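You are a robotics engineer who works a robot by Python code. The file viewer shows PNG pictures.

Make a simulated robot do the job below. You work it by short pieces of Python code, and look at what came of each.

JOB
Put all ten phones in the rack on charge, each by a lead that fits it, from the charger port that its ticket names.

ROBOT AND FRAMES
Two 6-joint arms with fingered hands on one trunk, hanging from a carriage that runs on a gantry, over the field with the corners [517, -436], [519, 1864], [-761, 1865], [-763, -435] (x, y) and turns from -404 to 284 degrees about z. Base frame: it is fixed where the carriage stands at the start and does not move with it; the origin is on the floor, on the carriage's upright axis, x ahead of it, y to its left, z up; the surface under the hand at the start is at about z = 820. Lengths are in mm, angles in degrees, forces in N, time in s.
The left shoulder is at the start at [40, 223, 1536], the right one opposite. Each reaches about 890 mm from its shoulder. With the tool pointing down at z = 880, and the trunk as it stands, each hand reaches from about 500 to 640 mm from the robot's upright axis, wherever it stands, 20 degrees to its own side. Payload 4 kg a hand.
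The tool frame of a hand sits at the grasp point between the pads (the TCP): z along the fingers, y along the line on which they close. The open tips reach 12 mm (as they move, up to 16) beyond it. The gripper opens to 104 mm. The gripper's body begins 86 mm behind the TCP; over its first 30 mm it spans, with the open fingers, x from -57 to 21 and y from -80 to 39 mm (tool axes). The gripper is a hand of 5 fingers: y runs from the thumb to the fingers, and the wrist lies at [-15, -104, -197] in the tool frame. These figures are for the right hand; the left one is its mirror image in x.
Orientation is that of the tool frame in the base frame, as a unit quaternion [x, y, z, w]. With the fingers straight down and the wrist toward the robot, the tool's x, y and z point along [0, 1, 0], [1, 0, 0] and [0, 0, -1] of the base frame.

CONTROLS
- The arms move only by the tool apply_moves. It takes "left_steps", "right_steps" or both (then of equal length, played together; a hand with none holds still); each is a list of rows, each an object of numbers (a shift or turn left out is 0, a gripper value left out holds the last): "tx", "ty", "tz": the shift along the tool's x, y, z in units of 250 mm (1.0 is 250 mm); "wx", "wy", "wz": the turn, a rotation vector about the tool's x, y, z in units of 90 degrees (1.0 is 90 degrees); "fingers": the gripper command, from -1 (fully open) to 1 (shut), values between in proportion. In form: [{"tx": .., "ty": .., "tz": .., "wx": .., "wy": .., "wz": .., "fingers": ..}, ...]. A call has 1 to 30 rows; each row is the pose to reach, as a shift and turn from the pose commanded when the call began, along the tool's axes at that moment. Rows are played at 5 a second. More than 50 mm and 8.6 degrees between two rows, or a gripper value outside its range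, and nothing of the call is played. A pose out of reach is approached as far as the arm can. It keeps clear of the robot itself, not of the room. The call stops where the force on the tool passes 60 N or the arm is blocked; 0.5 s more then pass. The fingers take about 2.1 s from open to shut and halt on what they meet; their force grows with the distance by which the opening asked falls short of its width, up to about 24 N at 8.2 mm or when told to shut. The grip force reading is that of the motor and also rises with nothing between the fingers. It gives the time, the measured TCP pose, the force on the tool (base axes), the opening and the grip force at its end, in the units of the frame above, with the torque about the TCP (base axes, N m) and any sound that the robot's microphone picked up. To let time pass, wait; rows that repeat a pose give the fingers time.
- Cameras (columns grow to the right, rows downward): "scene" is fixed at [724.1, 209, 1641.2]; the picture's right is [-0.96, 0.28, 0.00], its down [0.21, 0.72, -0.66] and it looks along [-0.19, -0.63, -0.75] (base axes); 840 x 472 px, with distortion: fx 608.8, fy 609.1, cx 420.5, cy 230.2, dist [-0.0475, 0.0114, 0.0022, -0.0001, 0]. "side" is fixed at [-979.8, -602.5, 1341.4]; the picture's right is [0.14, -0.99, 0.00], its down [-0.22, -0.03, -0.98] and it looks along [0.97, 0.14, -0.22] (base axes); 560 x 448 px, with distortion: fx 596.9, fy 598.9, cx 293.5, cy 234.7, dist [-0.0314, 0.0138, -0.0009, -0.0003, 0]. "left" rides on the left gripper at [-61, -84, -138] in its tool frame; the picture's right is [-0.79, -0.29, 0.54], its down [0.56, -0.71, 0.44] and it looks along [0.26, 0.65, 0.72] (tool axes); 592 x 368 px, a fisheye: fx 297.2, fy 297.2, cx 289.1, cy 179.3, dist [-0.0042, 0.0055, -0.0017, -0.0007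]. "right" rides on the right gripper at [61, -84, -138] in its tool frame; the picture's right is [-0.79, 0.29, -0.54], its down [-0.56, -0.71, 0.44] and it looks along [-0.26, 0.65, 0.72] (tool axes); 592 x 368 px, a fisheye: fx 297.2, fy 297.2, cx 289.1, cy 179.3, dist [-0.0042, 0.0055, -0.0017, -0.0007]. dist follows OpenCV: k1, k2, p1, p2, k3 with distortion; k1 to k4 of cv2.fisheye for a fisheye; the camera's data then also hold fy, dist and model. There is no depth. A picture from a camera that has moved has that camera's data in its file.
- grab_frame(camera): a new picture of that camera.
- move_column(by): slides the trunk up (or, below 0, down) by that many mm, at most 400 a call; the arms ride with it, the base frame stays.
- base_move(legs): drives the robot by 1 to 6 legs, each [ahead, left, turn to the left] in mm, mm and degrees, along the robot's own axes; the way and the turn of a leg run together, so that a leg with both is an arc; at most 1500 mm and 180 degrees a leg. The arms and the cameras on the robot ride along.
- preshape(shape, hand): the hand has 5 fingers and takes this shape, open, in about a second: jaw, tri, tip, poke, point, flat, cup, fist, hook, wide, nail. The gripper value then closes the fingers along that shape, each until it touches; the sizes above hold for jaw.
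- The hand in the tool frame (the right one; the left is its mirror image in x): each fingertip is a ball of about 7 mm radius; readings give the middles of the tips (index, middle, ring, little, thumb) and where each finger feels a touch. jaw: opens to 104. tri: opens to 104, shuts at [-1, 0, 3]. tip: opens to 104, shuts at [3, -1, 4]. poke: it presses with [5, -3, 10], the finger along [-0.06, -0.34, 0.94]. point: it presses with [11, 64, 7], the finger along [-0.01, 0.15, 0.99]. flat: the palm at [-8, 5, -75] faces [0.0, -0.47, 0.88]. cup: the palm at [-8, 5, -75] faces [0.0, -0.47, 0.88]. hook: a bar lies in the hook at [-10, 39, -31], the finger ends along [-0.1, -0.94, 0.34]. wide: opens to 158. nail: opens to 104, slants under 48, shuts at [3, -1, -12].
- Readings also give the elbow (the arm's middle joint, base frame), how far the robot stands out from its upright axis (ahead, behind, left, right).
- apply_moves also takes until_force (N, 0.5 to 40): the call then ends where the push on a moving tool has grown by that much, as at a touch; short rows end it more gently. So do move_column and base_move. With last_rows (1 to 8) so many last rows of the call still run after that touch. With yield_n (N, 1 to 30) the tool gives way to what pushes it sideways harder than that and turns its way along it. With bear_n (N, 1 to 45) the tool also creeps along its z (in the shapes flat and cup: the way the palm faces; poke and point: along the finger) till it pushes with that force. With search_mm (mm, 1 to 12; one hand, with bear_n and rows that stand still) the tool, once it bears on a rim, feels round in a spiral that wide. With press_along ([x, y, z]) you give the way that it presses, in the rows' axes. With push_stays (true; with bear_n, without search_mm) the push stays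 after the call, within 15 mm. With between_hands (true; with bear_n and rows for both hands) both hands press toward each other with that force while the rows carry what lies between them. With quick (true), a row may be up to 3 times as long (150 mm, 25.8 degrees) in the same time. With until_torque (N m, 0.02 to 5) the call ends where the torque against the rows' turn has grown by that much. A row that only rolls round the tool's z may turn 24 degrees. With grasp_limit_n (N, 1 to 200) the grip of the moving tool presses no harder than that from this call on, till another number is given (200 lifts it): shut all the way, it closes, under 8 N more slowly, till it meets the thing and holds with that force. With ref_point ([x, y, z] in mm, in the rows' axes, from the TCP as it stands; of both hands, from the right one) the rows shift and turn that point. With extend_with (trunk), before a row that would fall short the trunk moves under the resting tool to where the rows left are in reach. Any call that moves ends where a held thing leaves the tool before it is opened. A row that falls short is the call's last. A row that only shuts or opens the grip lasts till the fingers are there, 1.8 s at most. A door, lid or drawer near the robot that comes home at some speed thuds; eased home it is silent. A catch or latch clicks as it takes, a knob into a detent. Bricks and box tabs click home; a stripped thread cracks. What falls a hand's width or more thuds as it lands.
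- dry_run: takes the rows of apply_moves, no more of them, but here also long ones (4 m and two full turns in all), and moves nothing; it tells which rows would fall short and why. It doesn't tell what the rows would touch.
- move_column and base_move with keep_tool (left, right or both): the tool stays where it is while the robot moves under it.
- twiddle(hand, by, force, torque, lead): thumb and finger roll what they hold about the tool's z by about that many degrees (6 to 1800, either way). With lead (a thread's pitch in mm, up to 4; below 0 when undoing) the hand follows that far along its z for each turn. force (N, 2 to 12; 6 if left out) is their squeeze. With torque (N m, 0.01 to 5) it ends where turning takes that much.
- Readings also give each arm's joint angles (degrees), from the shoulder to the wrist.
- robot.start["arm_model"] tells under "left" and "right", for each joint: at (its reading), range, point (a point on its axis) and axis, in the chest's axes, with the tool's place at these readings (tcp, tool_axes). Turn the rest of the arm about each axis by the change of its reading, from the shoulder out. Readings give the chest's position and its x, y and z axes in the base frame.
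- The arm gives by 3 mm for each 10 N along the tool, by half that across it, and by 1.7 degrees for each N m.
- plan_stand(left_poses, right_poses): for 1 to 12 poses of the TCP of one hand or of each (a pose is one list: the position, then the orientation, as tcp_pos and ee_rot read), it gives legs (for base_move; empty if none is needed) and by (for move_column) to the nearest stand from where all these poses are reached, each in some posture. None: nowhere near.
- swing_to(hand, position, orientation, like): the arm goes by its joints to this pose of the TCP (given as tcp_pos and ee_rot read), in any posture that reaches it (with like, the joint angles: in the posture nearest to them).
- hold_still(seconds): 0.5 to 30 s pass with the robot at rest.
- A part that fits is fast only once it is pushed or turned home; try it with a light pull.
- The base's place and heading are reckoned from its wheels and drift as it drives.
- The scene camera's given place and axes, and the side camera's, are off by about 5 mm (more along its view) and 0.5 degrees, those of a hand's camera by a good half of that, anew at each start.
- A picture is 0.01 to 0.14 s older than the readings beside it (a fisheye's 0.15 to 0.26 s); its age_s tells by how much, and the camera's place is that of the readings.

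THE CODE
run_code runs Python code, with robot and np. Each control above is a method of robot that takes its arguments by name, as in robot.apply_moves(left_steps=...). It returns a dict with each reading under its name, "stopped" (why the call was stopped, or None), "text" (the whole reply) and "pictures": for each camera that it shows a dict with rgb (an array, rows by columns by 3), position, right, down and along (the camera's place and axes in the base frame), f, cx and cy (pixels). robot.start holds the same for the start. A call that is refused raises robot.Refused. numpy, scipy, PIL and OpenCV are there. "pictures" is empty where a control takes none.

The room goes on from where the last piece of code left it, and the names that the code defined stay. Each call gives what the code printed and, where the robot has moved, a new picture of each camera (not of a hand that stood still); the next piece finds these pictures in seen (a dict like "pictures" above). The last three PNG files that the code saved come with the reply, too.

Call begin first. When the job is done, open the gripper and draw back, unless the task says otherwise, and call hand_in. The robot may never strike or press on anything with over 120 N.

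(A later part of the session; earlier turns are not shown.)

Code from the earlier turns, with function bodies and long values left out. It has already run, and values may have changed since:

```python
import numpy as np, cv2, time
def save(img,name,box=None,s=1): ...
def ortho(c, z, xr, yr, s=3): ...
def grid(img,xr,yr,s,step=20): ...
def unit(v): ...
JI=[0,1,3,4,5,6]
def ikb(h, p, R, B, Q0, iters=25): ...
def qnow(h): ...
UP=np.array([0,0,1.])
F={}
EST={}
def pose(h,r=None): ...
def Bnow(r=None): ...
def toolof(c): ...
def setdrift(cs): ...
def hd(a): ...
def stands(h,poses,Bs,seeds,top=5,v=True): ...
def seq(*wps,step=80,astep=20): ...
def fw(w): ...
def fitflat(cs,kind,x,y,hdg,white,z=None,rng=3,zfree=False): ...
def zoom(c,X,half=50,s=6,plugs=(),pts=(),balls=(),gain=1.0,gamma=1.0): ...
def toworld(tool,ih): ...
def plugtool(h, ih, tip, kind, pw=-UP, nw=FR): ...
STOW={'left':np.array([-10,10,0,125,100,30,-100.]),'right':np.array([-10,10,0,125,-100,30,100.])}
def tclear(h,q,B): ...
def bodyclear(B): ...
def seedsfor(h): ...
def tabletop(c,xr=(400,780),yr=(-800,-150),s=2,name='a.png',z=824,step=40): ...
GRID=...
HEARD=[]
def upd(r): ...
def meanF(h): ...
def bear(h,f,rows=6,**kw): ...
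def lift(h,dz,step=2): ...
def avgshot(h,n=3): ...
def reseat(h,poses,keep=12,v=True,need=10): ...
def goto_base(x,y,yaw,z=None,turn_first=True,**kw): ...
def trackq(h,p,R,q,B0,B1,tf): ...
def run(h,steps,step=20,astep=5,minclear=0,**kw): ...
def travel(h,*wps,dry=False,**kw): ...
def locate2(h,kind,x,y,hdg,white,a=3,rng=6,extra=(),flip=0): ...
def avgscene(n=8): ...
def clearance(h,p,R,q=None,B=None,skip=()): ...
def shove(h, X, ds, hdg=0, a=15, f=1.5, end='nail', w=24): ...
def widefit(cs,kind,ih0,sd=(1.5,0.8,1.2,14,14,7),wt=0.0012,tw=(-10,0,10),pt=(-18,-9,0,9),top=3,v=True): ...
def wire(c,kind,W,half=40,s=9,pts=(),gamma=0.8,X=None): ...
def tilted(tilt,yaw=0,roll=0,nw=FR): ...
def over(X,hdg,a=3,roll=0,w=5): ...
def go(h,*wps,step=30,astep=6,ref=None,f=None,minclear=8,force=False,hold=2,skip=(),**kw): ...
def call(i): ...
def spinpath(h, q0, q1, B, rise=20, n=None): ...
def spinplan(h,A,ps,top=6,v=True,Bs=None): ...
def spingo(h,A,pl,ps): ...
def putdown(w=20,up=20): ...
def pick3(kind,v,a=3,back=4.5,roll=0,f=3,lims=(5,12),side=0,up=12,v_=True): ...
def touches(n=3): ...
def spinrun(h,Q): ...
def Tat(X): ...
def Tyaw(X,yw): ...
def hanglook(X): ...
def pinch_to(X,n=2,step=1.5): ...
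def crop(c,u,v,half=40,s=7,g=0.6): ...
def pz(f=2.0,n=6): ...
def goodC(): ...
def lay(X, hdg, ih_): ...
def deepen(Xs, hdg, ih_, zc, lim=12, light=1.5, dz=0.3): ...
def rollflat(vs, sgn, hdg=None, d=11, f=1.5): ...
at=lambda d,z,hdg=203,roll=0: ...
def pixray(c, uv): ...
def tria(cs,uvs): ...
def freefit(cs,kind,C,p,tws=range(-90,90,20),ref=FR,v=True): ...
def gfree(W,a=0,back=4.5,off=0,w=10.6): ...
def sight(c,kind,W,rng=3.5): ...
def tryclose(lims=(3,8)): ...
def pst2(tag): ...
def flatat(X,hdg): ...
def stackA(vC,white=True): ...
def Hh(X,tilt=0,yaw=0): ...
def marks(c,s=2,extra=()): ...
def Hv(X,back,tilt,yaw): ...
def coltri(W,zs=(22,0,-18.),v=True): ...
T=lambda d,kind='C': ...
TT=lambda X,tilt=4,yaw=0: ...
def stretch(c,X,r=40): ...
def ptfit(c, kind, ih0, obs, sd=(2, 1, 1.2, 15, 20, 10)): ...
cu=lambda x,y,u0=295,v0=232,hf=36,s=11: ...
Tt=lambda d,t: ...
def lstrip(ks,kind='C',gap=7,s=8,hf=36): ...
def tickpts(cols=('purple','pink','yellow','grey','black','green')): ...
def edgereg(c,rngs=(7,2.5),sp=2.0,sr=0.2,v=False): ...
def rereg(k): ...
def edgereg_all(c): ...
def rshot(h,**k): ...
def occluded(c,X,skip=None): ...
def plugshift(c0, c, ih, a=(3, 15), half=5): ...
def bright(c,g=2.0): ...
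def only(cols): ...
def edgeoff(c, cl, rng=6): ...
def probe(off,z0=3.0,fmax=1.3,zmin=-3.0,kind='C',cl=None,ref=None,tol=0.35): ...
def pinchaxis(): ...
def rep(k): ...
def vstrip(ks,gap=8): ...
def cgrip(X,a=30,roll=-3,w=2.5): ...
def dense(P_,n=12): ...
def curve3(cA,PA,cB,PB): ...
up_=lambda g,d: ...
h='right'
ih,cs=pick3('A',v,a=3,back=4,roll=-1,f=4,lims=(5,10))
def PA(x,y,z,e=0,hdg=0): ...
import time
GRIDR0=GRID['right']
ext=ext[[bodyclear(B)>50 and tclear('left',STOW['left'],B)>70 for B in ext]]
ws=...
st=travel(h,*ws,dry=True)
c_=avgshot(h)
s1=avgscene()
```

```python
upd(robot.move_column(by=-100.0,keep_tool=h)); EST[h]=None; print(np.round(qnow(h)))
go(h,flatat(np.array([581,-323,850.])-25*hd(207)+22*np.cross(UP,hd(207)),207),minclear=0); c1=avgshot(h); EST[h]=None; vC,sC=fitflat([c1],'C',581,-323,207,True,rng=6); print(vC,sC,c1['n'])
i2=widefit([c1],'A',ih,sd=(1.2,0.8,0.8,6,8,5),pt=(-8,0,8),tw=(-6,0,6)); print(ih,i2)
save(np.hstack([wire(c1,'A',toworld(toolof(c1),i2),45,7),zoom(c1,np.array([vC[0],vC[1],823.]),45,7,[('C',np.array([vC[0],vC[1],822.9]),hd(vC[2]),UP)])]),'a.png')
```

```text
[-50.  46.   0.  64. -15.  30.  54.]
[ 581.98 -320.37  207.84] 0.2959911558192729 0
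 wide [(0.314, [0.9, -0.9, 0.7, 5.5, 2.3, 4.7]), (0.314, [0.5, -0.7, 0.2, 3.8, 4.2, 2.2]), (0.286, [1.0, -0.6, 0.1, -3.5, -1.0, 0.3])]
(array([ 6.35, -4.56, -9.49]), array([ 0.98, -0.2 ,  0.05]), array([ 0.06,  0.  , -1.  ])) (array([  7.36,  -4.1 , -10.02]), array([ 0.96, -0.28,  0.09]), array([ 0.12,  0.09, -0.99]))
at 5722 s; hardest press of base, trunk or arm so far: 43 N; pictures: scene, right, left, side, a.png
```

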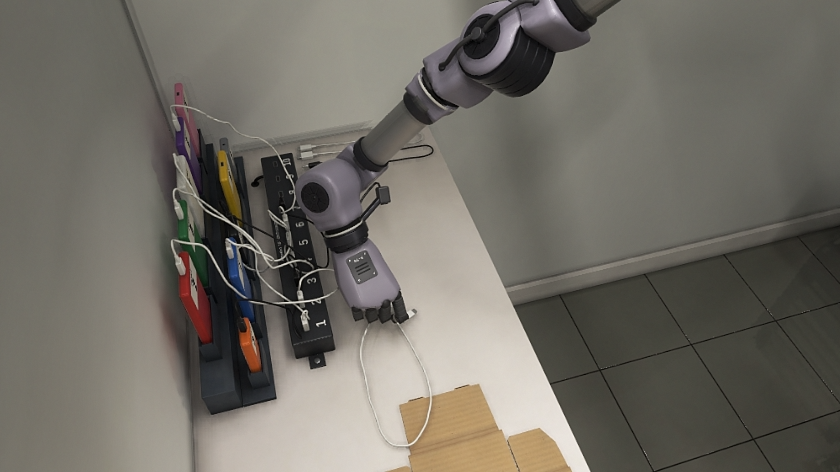

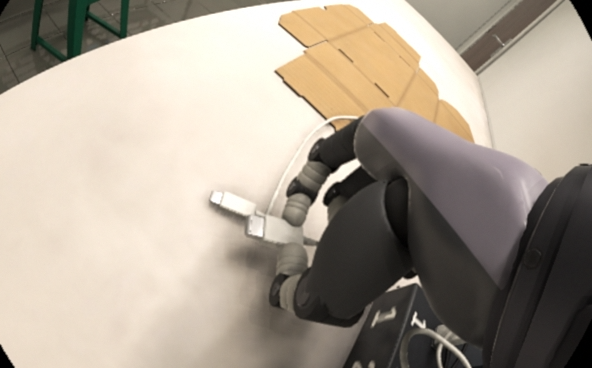

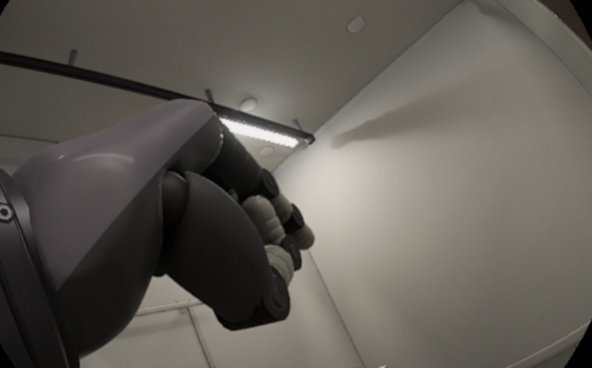

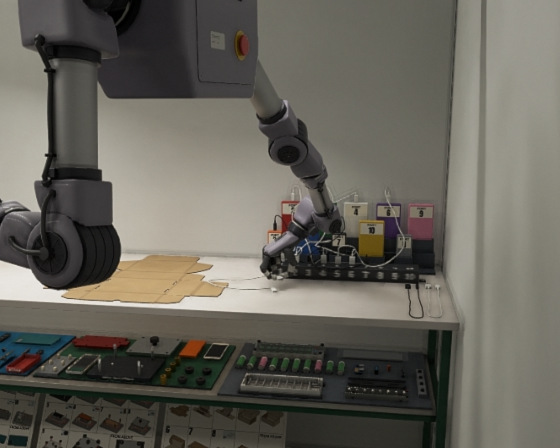

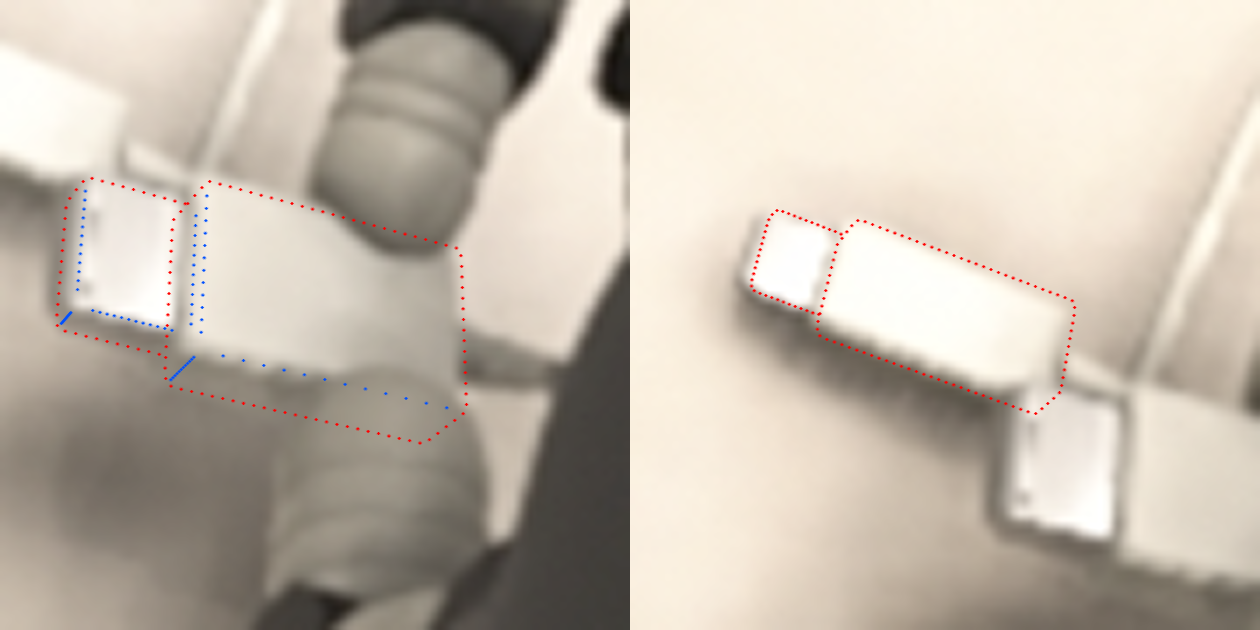

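```python
ih=(0.5*(ih[0]+i2[0])+[0.3,0,0],i2[1],unit(0.5*(ih[2]+i2[2])-i2[1]*(i2[1]@(0.5*(ih[2]+i2[2]))))); X=np.array([vC[0],vC[1],829.4])+0.3*np.cross(UP,hd(vC[2]))
go(h,flatat(X+[0,0,10],vC[2]),step=8,minclear=-3); c=rshot(h); go(h,flatat(X+[0,0,2.5],vC[2]),step=3,minclear=-5); c=rshot(h); print(toworld(toolof(c),ih)[0]-X)
bear(h,1.5,8); c1=rshot(h); print(toworld(toolof(c1),ih)[0]-X,meanF(h))
for w_ in (18,26): upd(robot.apply_moves(**{h+'_steps':[{'fingers':fw(w_)}]*4}))
EST[h]=None; lift(h,12,3); lift(h,25,8); p_,R_=pose(h); go(h,(p_-20*hd(vC[2]),R_),minclear=0); c_=avgshot(h); v8,s_=fitflat([c_],'A',X[0],X[1],vC[2],True,z=829.4,rng=3); print(v8,s_,c_['n'])
W=(np.array([v8[0],v8[1],829.4]),hd(v8[2]),UP); save(np.hstack([zoom(c1,X,45,6),wire(c_,'A',W,45,6),zoom(c_,X,45,6)]),'a.png')
```

```text
[-3.3   1.64  3.31]
[-2.67  1.58  2.18] [-0.29 -0.1   1.35]
[ 578.96 -321.94  219.44] 0.35205783173527383 0
at 5736 s; hardest press of base, trunk or arm so far: 43 N; pictures: scene, right, side, a.png
```

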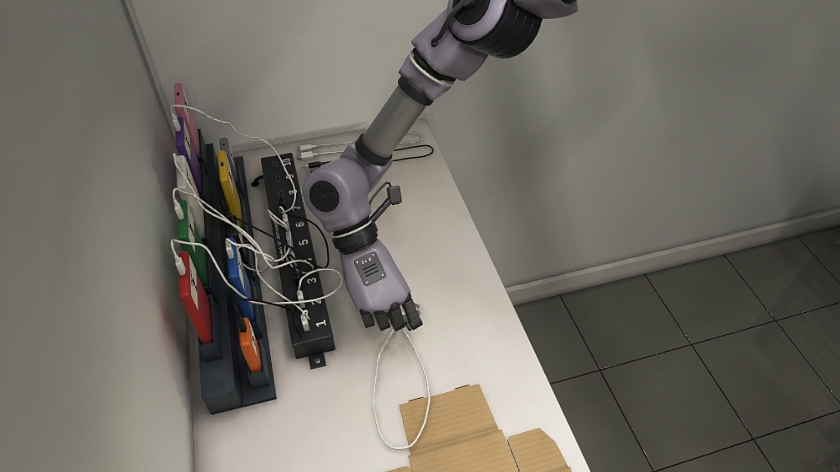

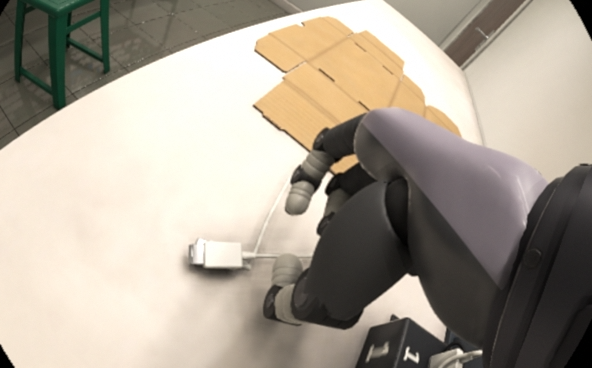

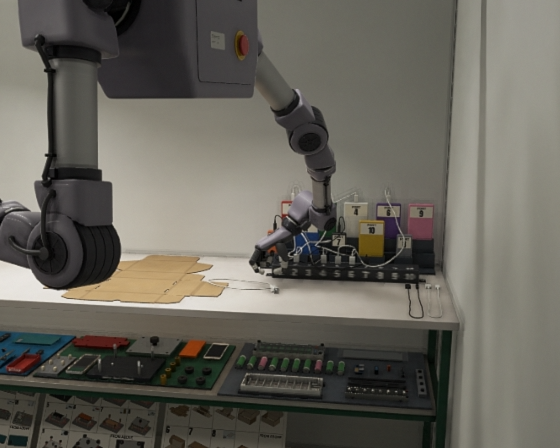

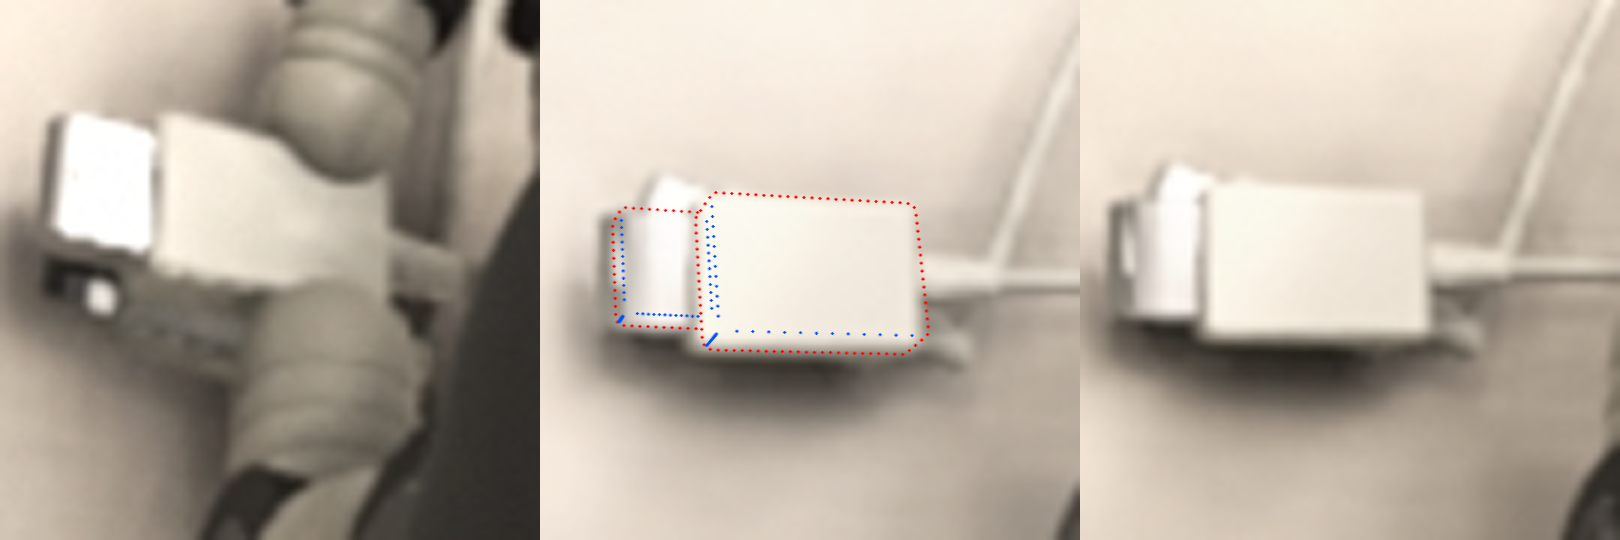

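```python
GRID['right']=GRIDR0; p_,R_=pose(h); up_=lambda g,d:(g[0]+np.array(d,float),g[1])
travel(h,(p_+[-20,0,70],R_),over((540,-420,960),-90),over((560,-560,950),-30),over((620,-680,900),0),minclear=5)
ps=seq(over((620,-680,900),0),over((645,-707,828),0,15),over((645,-645,828),0,15),over((660,-650,828),-25)); reseat(h,ps,keep=18,need=16); EST[h]=None
c_=rshot(h,wide=True); print(c_['n'],Bnow(),np.round(qnow(h)))
if c_['n']>=4: setdrift([c_])
c_=avgshot(h); print(c_['n'],fitflat([c_],'A',667,-693,0,False,rng=5),fitflat([c_],'O',667,-720,0,False,rng=5))
tabletop(c_,xr=(570,720),yr=(-800,-640),s=5,step=20)
```

```text
stand [   0. -320. 1490.   60.] poses 15 score 27 [ -34   59   47 -122   64  -44]
reseat 17 [   0. -320. 1390.   50.] way 21 [ -42   78   68 -113   73  -35] [  11   53   23 -147   85  -44]
2 [   0.34 -321.04 1390.7    50.08] [ -41.   77.    0.   68. -114.   73.  -35.]
2 (array([ 666.55, -694.09,   -1.08]), np.float64(0.2883525362870469)) (array([ 666.21, -720.05,   -0.38]), np.float64(0.40084049198318805))
at 5756 s; hardest press of base, trunk or arm so far: 43 N; pictures: scene, right, left, side, a.png
```

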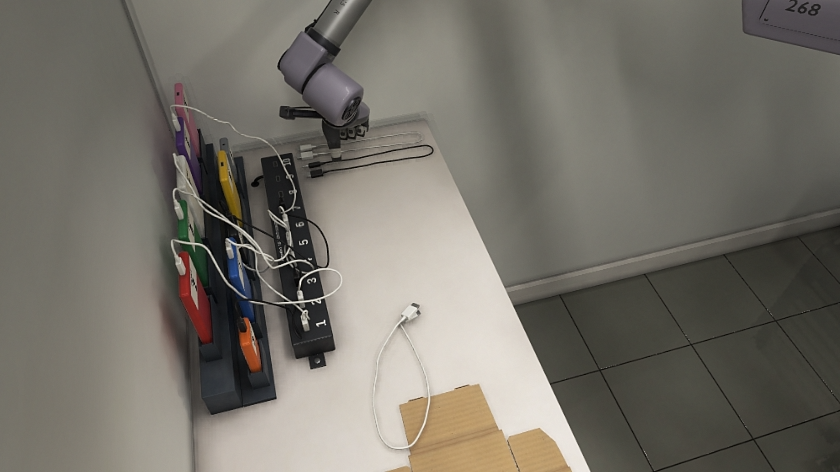

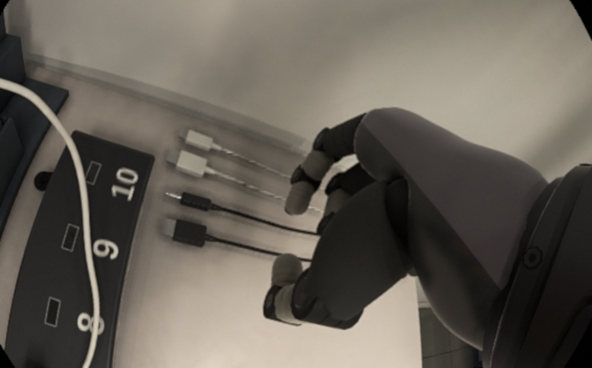

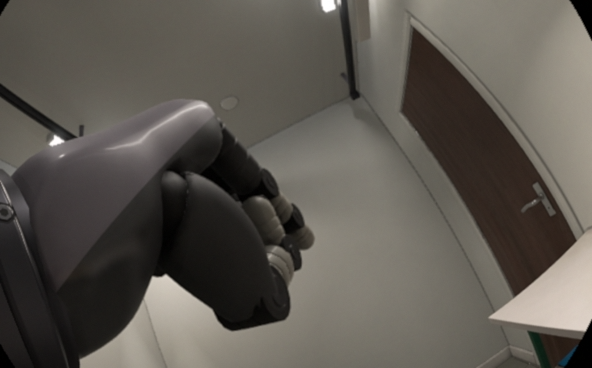

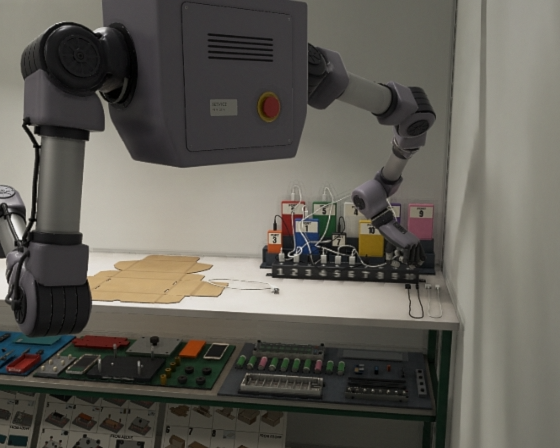

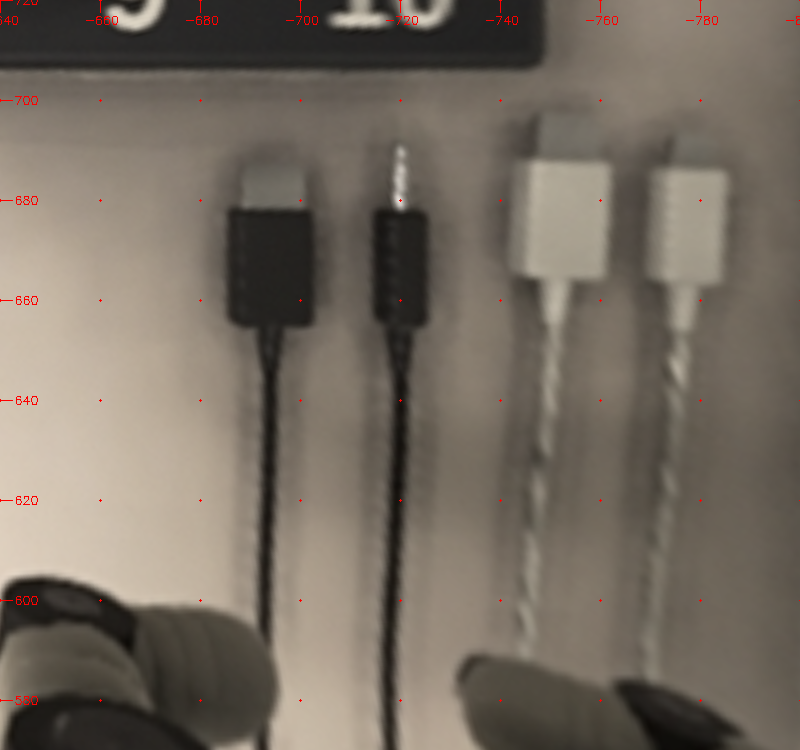

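```python
cs=shove(h,(645,-707),[(-3,58)],hdg=0,end='nail',w=25)
p_,R_=pose(h); go(h,(p_+[-12,0,0],R_),minclear=0); c_=avgshot(h); print(c_['n']); tabletop(c_,xr=(570,720),yr=(-760,-600),s=5,step=20)
```

```text
on [ 644.8 -706.8  829.1] [0.09 0.19 0.99] 2
 at [ 639.2 -648.2  829.1] [-0.34  0.2   1.29]
3
at 5777 s; hardest press of base, trunk or arm so far: 43 N; pictures: scene, right, side, a.png
```

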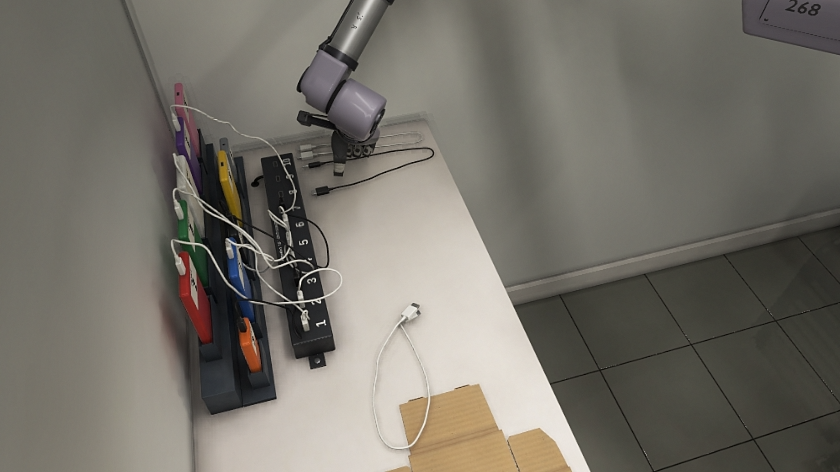

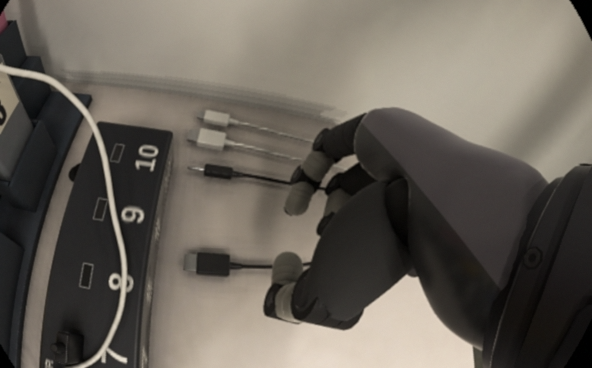

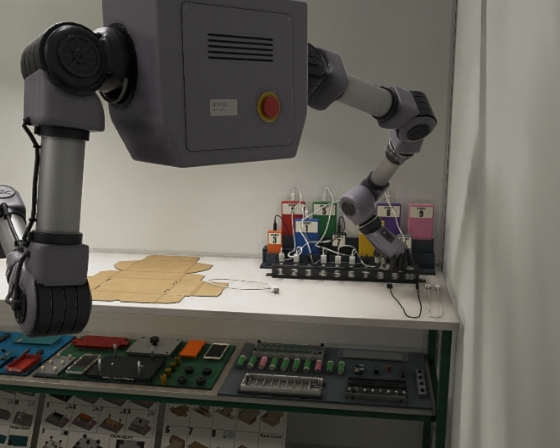

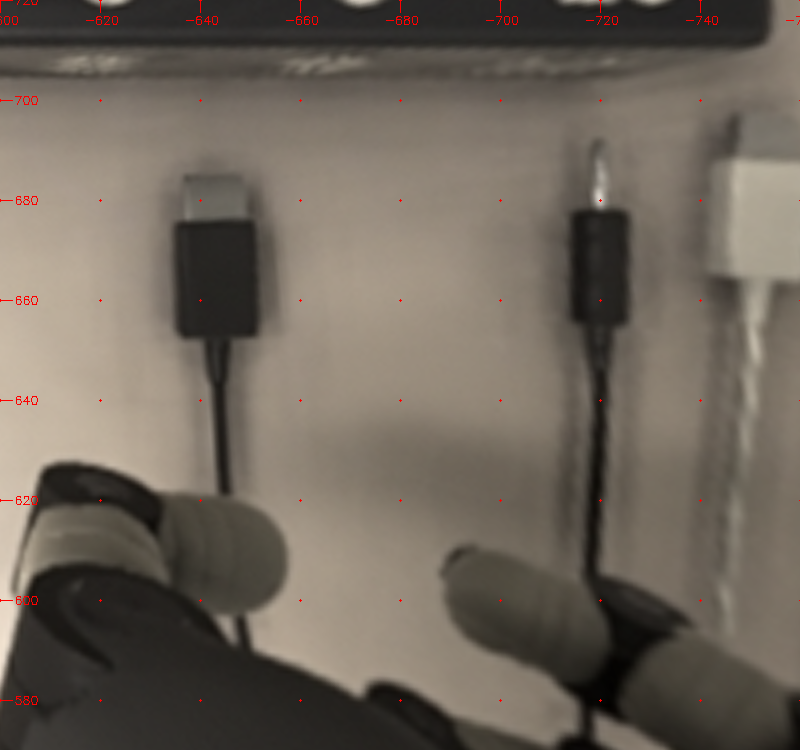

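```python
v,c_=locate2(h,'A',664.3,-643.5,2,False,rng=3); im0=wire(c_,'A',c_['W'][1:],45,6,gamma=0.6)
ih,cs=pick3('A',v,a=3,back=5.0,roll=-1,f=5,lims=(5,12))
if ih is not None:
    i2=widefit([cs[2]],'A',ih,sd=(1.2,0.8,0.8,6,4,5),pt=(0,),tw=(-6,0,6)); print(ih,i2); save(np.hstack([im0,wire(cs[2],'A',toworld(toolof(cs[2]),i2),45,6,gamma=0.6)]),'a.png')
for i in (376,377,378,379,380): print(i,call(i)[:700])
```

```text
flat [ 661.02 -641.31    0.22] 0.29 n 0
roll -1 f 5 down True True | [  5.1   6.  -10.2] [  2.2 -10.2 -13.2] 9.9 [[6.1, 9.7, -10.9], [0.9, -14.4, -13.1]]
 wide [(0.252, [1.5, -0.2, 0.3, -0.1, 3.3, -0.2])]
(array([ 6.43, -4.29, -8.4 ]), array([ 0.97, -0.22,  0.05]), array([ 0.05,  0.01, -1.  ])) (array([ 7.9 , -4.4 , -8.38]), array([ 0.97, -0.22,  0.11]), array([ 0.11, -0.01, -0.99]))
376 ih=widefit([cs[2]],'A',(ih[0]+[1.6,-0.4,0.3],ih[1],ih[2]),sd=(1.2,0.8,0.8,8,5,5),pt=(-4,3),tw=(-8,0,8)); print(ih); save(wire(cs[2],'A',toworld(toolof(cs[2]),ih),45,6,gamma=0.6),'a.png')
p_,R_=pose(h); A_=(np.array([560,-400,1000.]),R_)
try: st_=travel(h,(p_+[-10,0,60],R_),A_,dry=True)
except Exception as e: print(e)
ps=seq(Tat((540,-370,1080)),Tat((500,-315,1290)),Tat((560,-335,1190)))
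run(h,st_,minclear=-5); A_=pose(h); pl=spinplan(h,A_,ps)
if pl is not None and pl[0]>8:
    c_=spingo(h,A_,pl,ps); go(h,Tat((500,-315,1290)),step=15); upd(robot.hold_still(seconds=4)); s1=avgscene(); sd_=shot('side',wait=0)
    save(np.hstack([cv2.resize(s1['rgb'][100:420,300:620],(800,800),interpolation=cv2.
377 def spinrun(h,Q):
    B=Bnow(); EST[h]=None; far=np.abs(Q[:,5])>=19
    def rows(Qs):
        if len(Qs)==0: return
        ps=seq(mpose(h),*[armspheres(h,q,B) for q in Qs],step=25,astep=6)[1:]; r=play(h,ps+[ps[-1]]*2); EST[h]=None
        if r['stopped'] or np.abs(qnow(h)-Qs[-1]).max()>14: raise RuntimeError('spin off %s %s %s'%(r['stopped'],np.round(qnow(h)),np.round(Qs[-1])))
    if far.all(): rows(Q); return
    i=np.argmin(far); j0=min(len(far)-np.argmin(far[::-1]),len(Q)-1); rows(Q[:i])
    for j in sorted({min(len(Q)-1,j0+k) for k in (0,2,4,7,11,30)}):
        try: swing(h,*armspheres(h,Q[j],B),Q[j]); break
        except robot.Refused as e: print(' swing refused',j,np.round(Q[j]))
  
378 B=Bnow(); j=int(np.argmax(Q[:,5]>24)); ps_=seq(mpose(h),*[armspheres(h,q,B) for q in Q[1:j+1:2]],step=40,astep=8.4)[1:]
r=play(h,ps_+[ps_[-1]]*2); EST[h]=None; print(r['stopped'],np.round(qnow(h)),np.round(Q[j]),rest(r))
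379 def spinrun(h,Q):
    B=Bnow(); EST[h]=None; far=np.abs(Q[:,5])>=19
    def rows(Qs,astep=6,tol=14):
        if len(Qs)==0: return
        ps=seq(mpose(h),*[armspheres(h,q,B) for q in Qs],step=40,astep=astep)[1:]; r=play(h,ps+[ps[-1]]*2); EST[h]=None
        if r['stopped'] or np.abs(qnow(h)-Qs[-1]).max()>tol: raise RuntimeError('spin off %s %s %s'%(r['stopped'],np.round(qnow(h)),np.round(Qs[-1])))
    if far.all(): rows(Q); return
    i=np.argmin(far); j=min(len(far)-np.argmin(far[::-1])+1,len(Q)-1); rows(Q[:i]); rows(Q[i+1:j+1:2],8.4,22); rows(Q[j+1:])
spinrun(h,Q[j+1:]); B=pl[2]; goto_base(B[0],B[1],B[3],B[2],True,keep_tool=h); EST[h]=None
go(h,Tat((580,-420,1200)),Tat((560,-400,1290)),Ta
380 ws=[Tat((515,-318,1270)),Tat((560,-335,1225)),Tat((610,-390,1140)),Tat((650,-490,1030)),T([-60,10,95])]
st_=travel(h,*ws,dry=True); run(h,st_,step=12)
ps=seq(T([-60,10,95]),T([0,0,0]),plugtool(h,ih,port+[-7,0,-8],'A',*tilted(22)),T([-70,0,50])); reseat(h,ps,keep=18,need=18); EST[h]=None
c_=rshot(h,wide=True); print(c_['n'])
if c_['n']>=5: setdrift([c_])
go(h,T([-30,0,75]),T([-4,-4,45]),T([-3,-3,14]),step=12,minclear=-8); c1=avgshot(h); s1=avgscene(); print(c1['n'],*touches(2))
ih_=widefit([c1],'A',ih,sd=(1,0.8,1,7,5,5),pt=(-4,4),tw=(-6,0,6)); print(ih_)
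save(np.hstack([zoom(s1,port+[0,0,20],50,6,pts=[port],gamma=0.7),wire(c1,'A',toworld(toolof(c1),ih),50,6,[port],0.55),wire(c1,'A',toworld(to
at 5793 s; hardest press of base, trunk or arm so far: 43 N; pictures: scene, right, side, a.png
```

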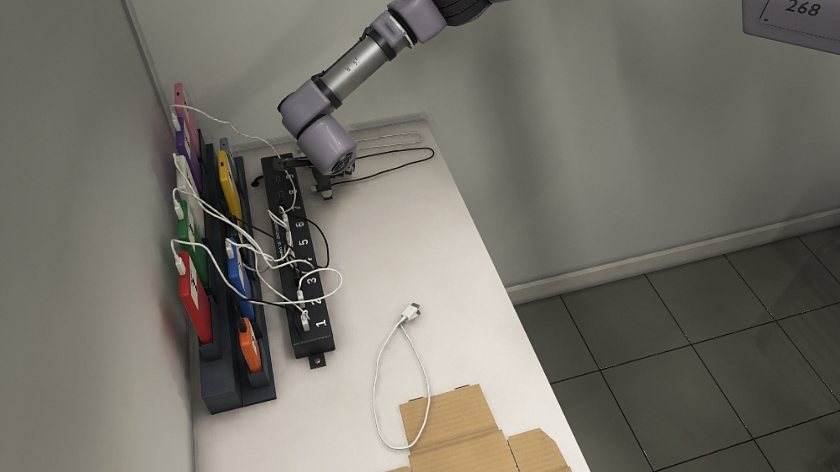

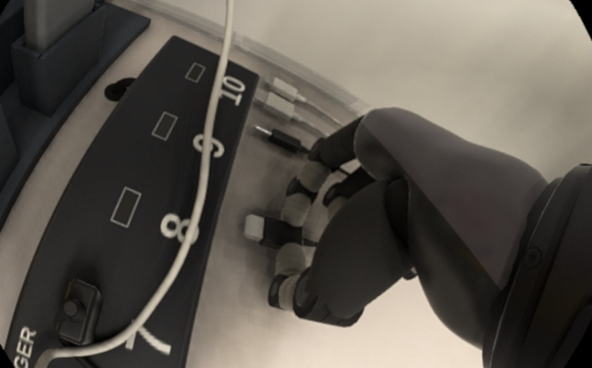

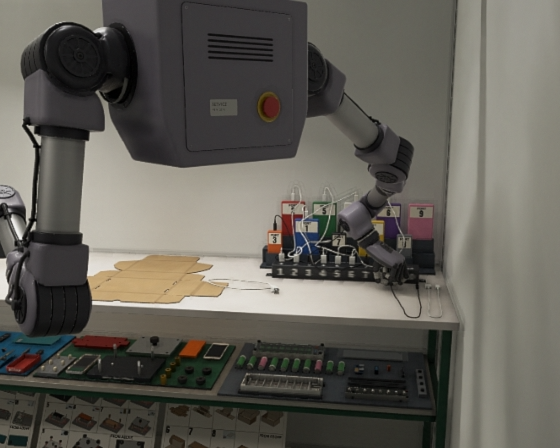

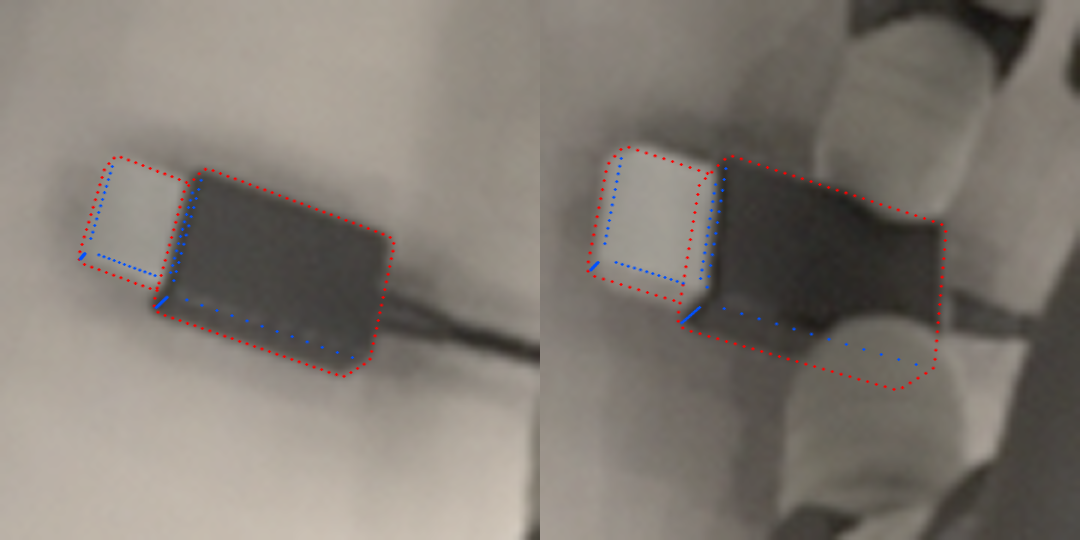

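```python
ih=(0.5*(ih[0]+i2[0])+[0.4,0,0],unit(ih[1]+i2[1]),unit(ih[2]+i2[2])); port=sock=F['p8']['X']; pw,nw=tilted(0); T=lambda d:plugtool(h,ih,port+np.array(d,float),'A',pw,nw)
t0=time.time(); p_,R_=pose(h); A_=(np.array([570,-480,1000.]),R_); travel(h,(p_+[-25,0,50],R_),A_,minclear=-14); A_=pose(h); print(Bnow(),np.round(qnow(h)))
ps=seq(Tat((560,-470,1080)),Tat((570,-490,1300)),Tat((495,-540,1300)),Tat((555,-540,1210))); pl=spinplan(h,A_,ps,Bs=GRID[h][(GRID[h][:,3]<=30)]); print(time.time()-t0)
if pl is not None and pl[0]>8:
    spingo(h,A_,pl,ps); go(h,Tat((570,-490,1300)),Tat((495,-540,1300)),step=12); upd(robot.hold_still(seconds=3)); print(*touches(2),HEARD[-1])
```

```text
stand [  50. -270. 1440.   50.] poses 5 score 19 [ -41   85  104 -114   89   -6]
[  48.16 -270.55 1436.3    50.08] [ -41.   86.    0.  104. -114.   88.   -6.]
stands 5125 [36, 36, 36]
40.253905057907104
at 5800 s; hardest press of base, trunk or arm so far: 43 N; pictures: scene, right, left, side
```

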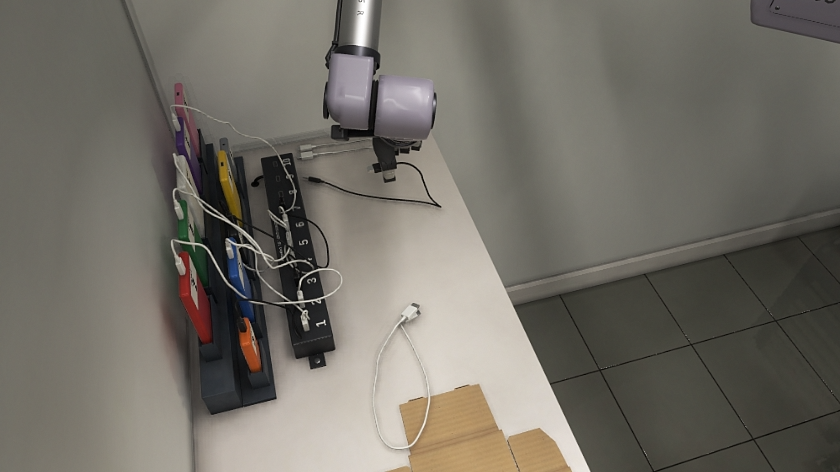

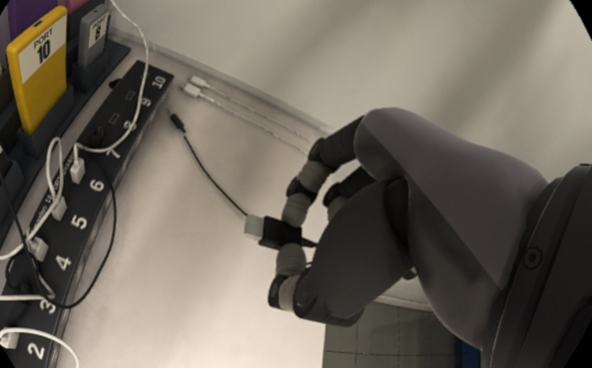

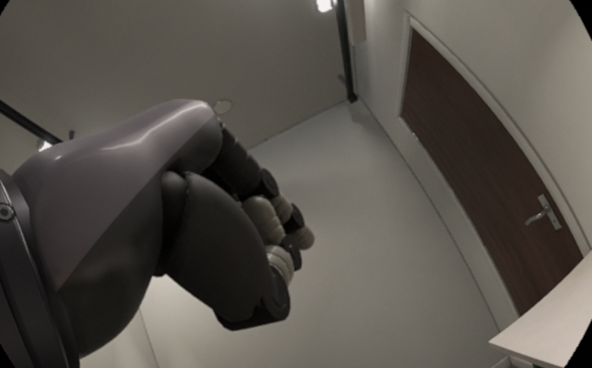

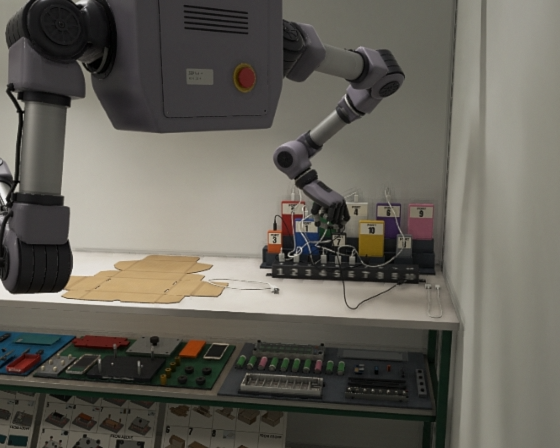

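```python
def spinsearch(A,E_,N=40,v=True,q2max=68):
    q0=qnow(h); B0=Bnow(); G=GRID[h]; a=[o for o in stands(h,[A],G,[q0,np.array([q0[0],min(q0[1],50),0,*q0[3:]])],v=False) if o[0]>=12 and o[5][1]<q2max]; da={}
    for o in a: da.setdefault(tuple(o[1]),o)
    if not da: print('no start'); return []
    Bs=np.array(list(da)); b=[o for o in stands(h,[E_],Bs,seedsfor(h),v=False) if o[0]>=12 and o[5][1]<q2max]; db={}
    for o in b: db.setdefault((tuple(o[1]),int(np.sign(o[5][5])),int(round(o[5][4]/60)),int(round(o[5][6]/120))),o)
    c=[(min(o[0],da[k[0]][0],25)-np.abs(o[5]-da[k[0]][5])[4:].sum()/40-6*(o[5][5]*q0[5]<0)-np.linalg.norm(o[1][:3]-B0[:3])/200-abs(o[1][3]-B0[3])/40,da[k[0]],o) for k,o in db.items()]; c.sort(key=lambda t:-t[0]); res=[]
    for s,oa,ob in c[:400:max(1,min(10,len(c)//N))][:N]:
        Q,m,cl=spinpath(h,oa[5],ob[5],oa[1])
        if Q is None or m<8 or cl<25 or Q[:,1].max()>q2max+8: continue
        (mm,q_),tf=max([(trackq(h,*A,q0,B0,oa[1],tf),tf) for tf in (True,False)],key=lambda r:r[0][0])
        if mm<5 or np.abs(q_-oa[5]).max()>6: continue
        res.append((min(m,cl/2,mm+5,25)-4*(np.abs(Q[:,5]).min()<19),oa[1],tf,Q,(round(m),round(cl),round(mm))))
        if len(res)>=3: break
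    res.sort(key=lambda r:-r[0])
    if v:
        print(len(da),len(c))
        for r in res: print(round(r[0]),r[1],r[4],np.round(r[3][0][JI]).astype(int),np.round(r[3][-1][JI]).astype(int),'min q5',round(np.abs(r[3][:,5]).min()))
    return res
t0=time.time(); res=spinsearch(pose(h),Tat((560,-460,1080))); print(time.time()-t0)
```

```text
261 80
19 [ -50.  -20. 1540.   40.] (23, 129, 14) [ -13   63   51 -139   75  -60] [-41  47  51  35  74 -49] min q5 74
16 [ -50.  -70. 1590.   50.] (23, 127, 11) [ -23   60   47 -133   68  -53] [-38  37  40  36  80 -51] min q5 68
12 [   0.  -70. 1590.   50.] (12, 120, 11) [ -36   63   59 -128   67  -42] [-48  36  52  39  80 -58] min q5 67
7.676950216293335
at 5800 s; hardest press of base, trunk or arm so far: 43 N; pictures: none, as the robot has not moved
```

```python
def spindo(r,E_):
    _,B,tf,Q,_=r; goto_base(B[0],B[1],B[3],B[2],tf,keep_tool=h); EST[h]=None
    qb,E=ikb(h,*E_,Bnow(),Q[-1],40); Q,m,cl=spinpath(h,qnow(h),qb[0],Bnow())
    if Q is None or m<4 or cl<15: raise RuntimeError('spin refused %s %s'%(m,cl))
    spinrun(h,Q); c=rshot(h,wide=True)
    if c['n']>=5: setdrift([c])
    print(np.round(qnow(h)),c['n'],*touches(1))
spindo(res[0],Tat((560,-460,1080)))
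travel(h,Tat((565,-500,1200)),Tat((560,-540,1300)),Tat((495,-545,1300)),step=12); upd(robot.hold_still(seconds=3)); print(*touches(2),HEARD[-1])
```

```text
drift yaw -0.58 at work [-1.35  0.16 -0.  ]
[-39.  47.   0.  48.  33.  75. -48.] 37 [ 5.3  5.9 -9.7] [  2.3 -10.5 -13.6] 9.9 [[6.9, 9.4, -12.0], [-0.2, -15.2, -12.9]]
  stand [ -50.  -70. 1540.    0.] poses 7 score 30 [ -5  55  82 -19  45  -4]
[  5.2   5.2 -11. ] [  2.2 -10.1 -13.5] 9.9 [[7.5, 9.6, -11.8], [1.8, -14.8, -13.2]] (5530.4, 'heard: snap')
at 5844 s; hardest press of base, trunk or arm so far: 43 N; pictures: scene, right, left, side
```

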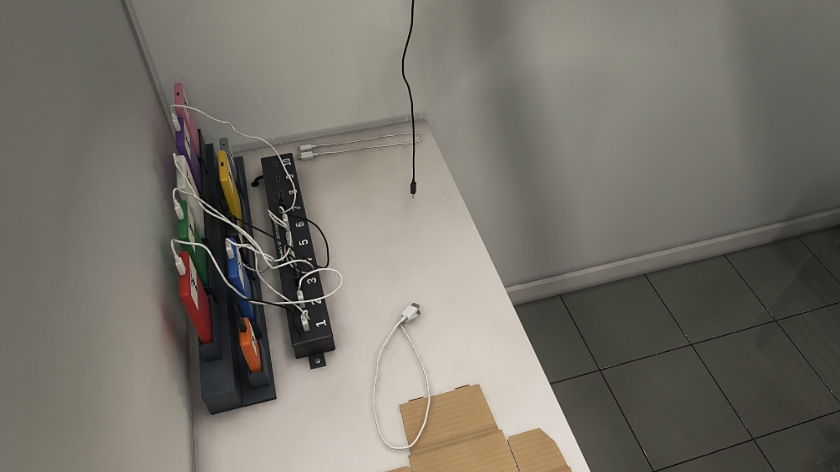

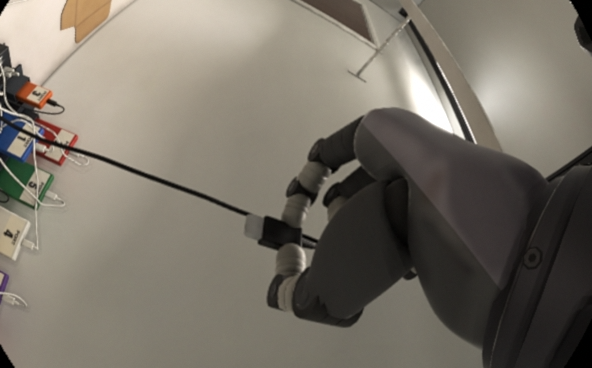

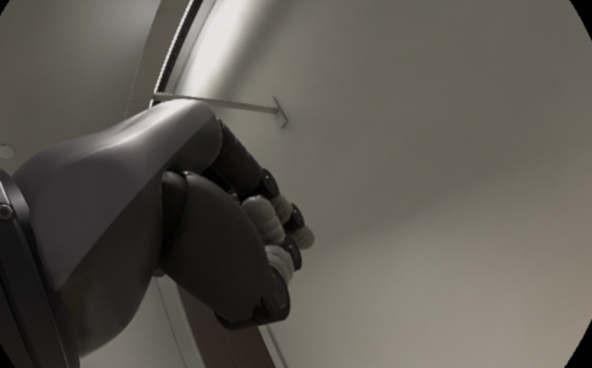

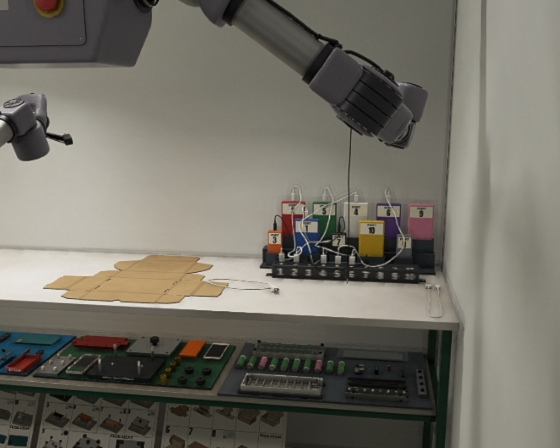

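```python
travel(h,Tat((440,-560,1300)),Tat((362,-570,1300)),step=10); upd(robot.hold_still(seconds=2))
travel(h,Tat((362,-570,1150)),step=12); upd(robot.hold_still(seconds=1))
pw,nw=tilted(6); ws=[Tat((450,-572,1120)),Tat((540,-580,1060)),Tat((610,-595,990)),T([-90,5,75])]
travel(h,*ws,step=10)
ps=seq(T([-90,5,75]),T([0,0,0]),plugtool(h,ih,port+[-7,0,-8],'A',*tilted(22)),T([-70,0,50])); print([clearance(h,*g)[:3] for g in ps]); reseat(h,ps,keep=18,need=14); EST[h]=None
c_=rshot(h,wide=True); print(c_['n'],Bnow())
if c_['n']>=5: setdrift([c_])
c1=avgshot(h); s1=avgscene(); print(c1['n'],*touches(2))
ih_=widefit([c1],'A',ih,sd=(1,0.8,1,7,6,5),pt=(-5,5),tw=(-6,0,6)); print(ih_)
save(np.hstack([zoom(s1,port+[-10,0,10],50,6,pts=[port],gamma=0.55),wire(c1,'A',toworld(toolof(c1),ih_),100,3,[port],0.55)]),'a.png')
```

```text
stand [ -50.  -70. 1540.  -10.] poses 3 score 46 [-20  64  95  -4  47 -16]
  stand None poses 3 score 47 [ -4  39  65 -32  68 -14]
  stand [ 200. -220. 1440.  -30.] poses 8 score 21 [ 25   5  30 -75  76 -19]
[(19.8, 'wally', 3), (17.3, 'wally', 3), (-13.2, 'table', 4), (9.3, 'charger', 10), (14.8, 'wally', 3), (14.8, 'wally', 3)]
reseat 28 [ 200. -270. 1390.  -10.] way 29 [ -5  20  74 -56  55  -7] [  1  18  64 -56  58 -11]
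33 [ 199.33 -272.64 1390.3   -10.56]
drift yaw 0.02 at work [-0.53  0.58  0.  ]
32 [ 4.   5.3 -9.6] [  0.6 -10.2 -12.4] 9.2 [[7.9, 9.5, -12.5], [-0.4, -14.7, -13.1]]
 wide [(0.304, [-1.1, 1.1, 0.2, -16.4, 8.3, -0.5]), (0.299, [-0.9, 0.8, 0.4, 1.1, 7.7, -2.5])]
(array([ 6.21, -5.  , -8.11]), array([ 0.96, -0.19,  0.22]), array([ 0.16, -0.3 , -0.94]))
at 5889 s; hardest press of base, trunk or arm so far: 43 N; pictures: scene, right, left, side, a.png
```

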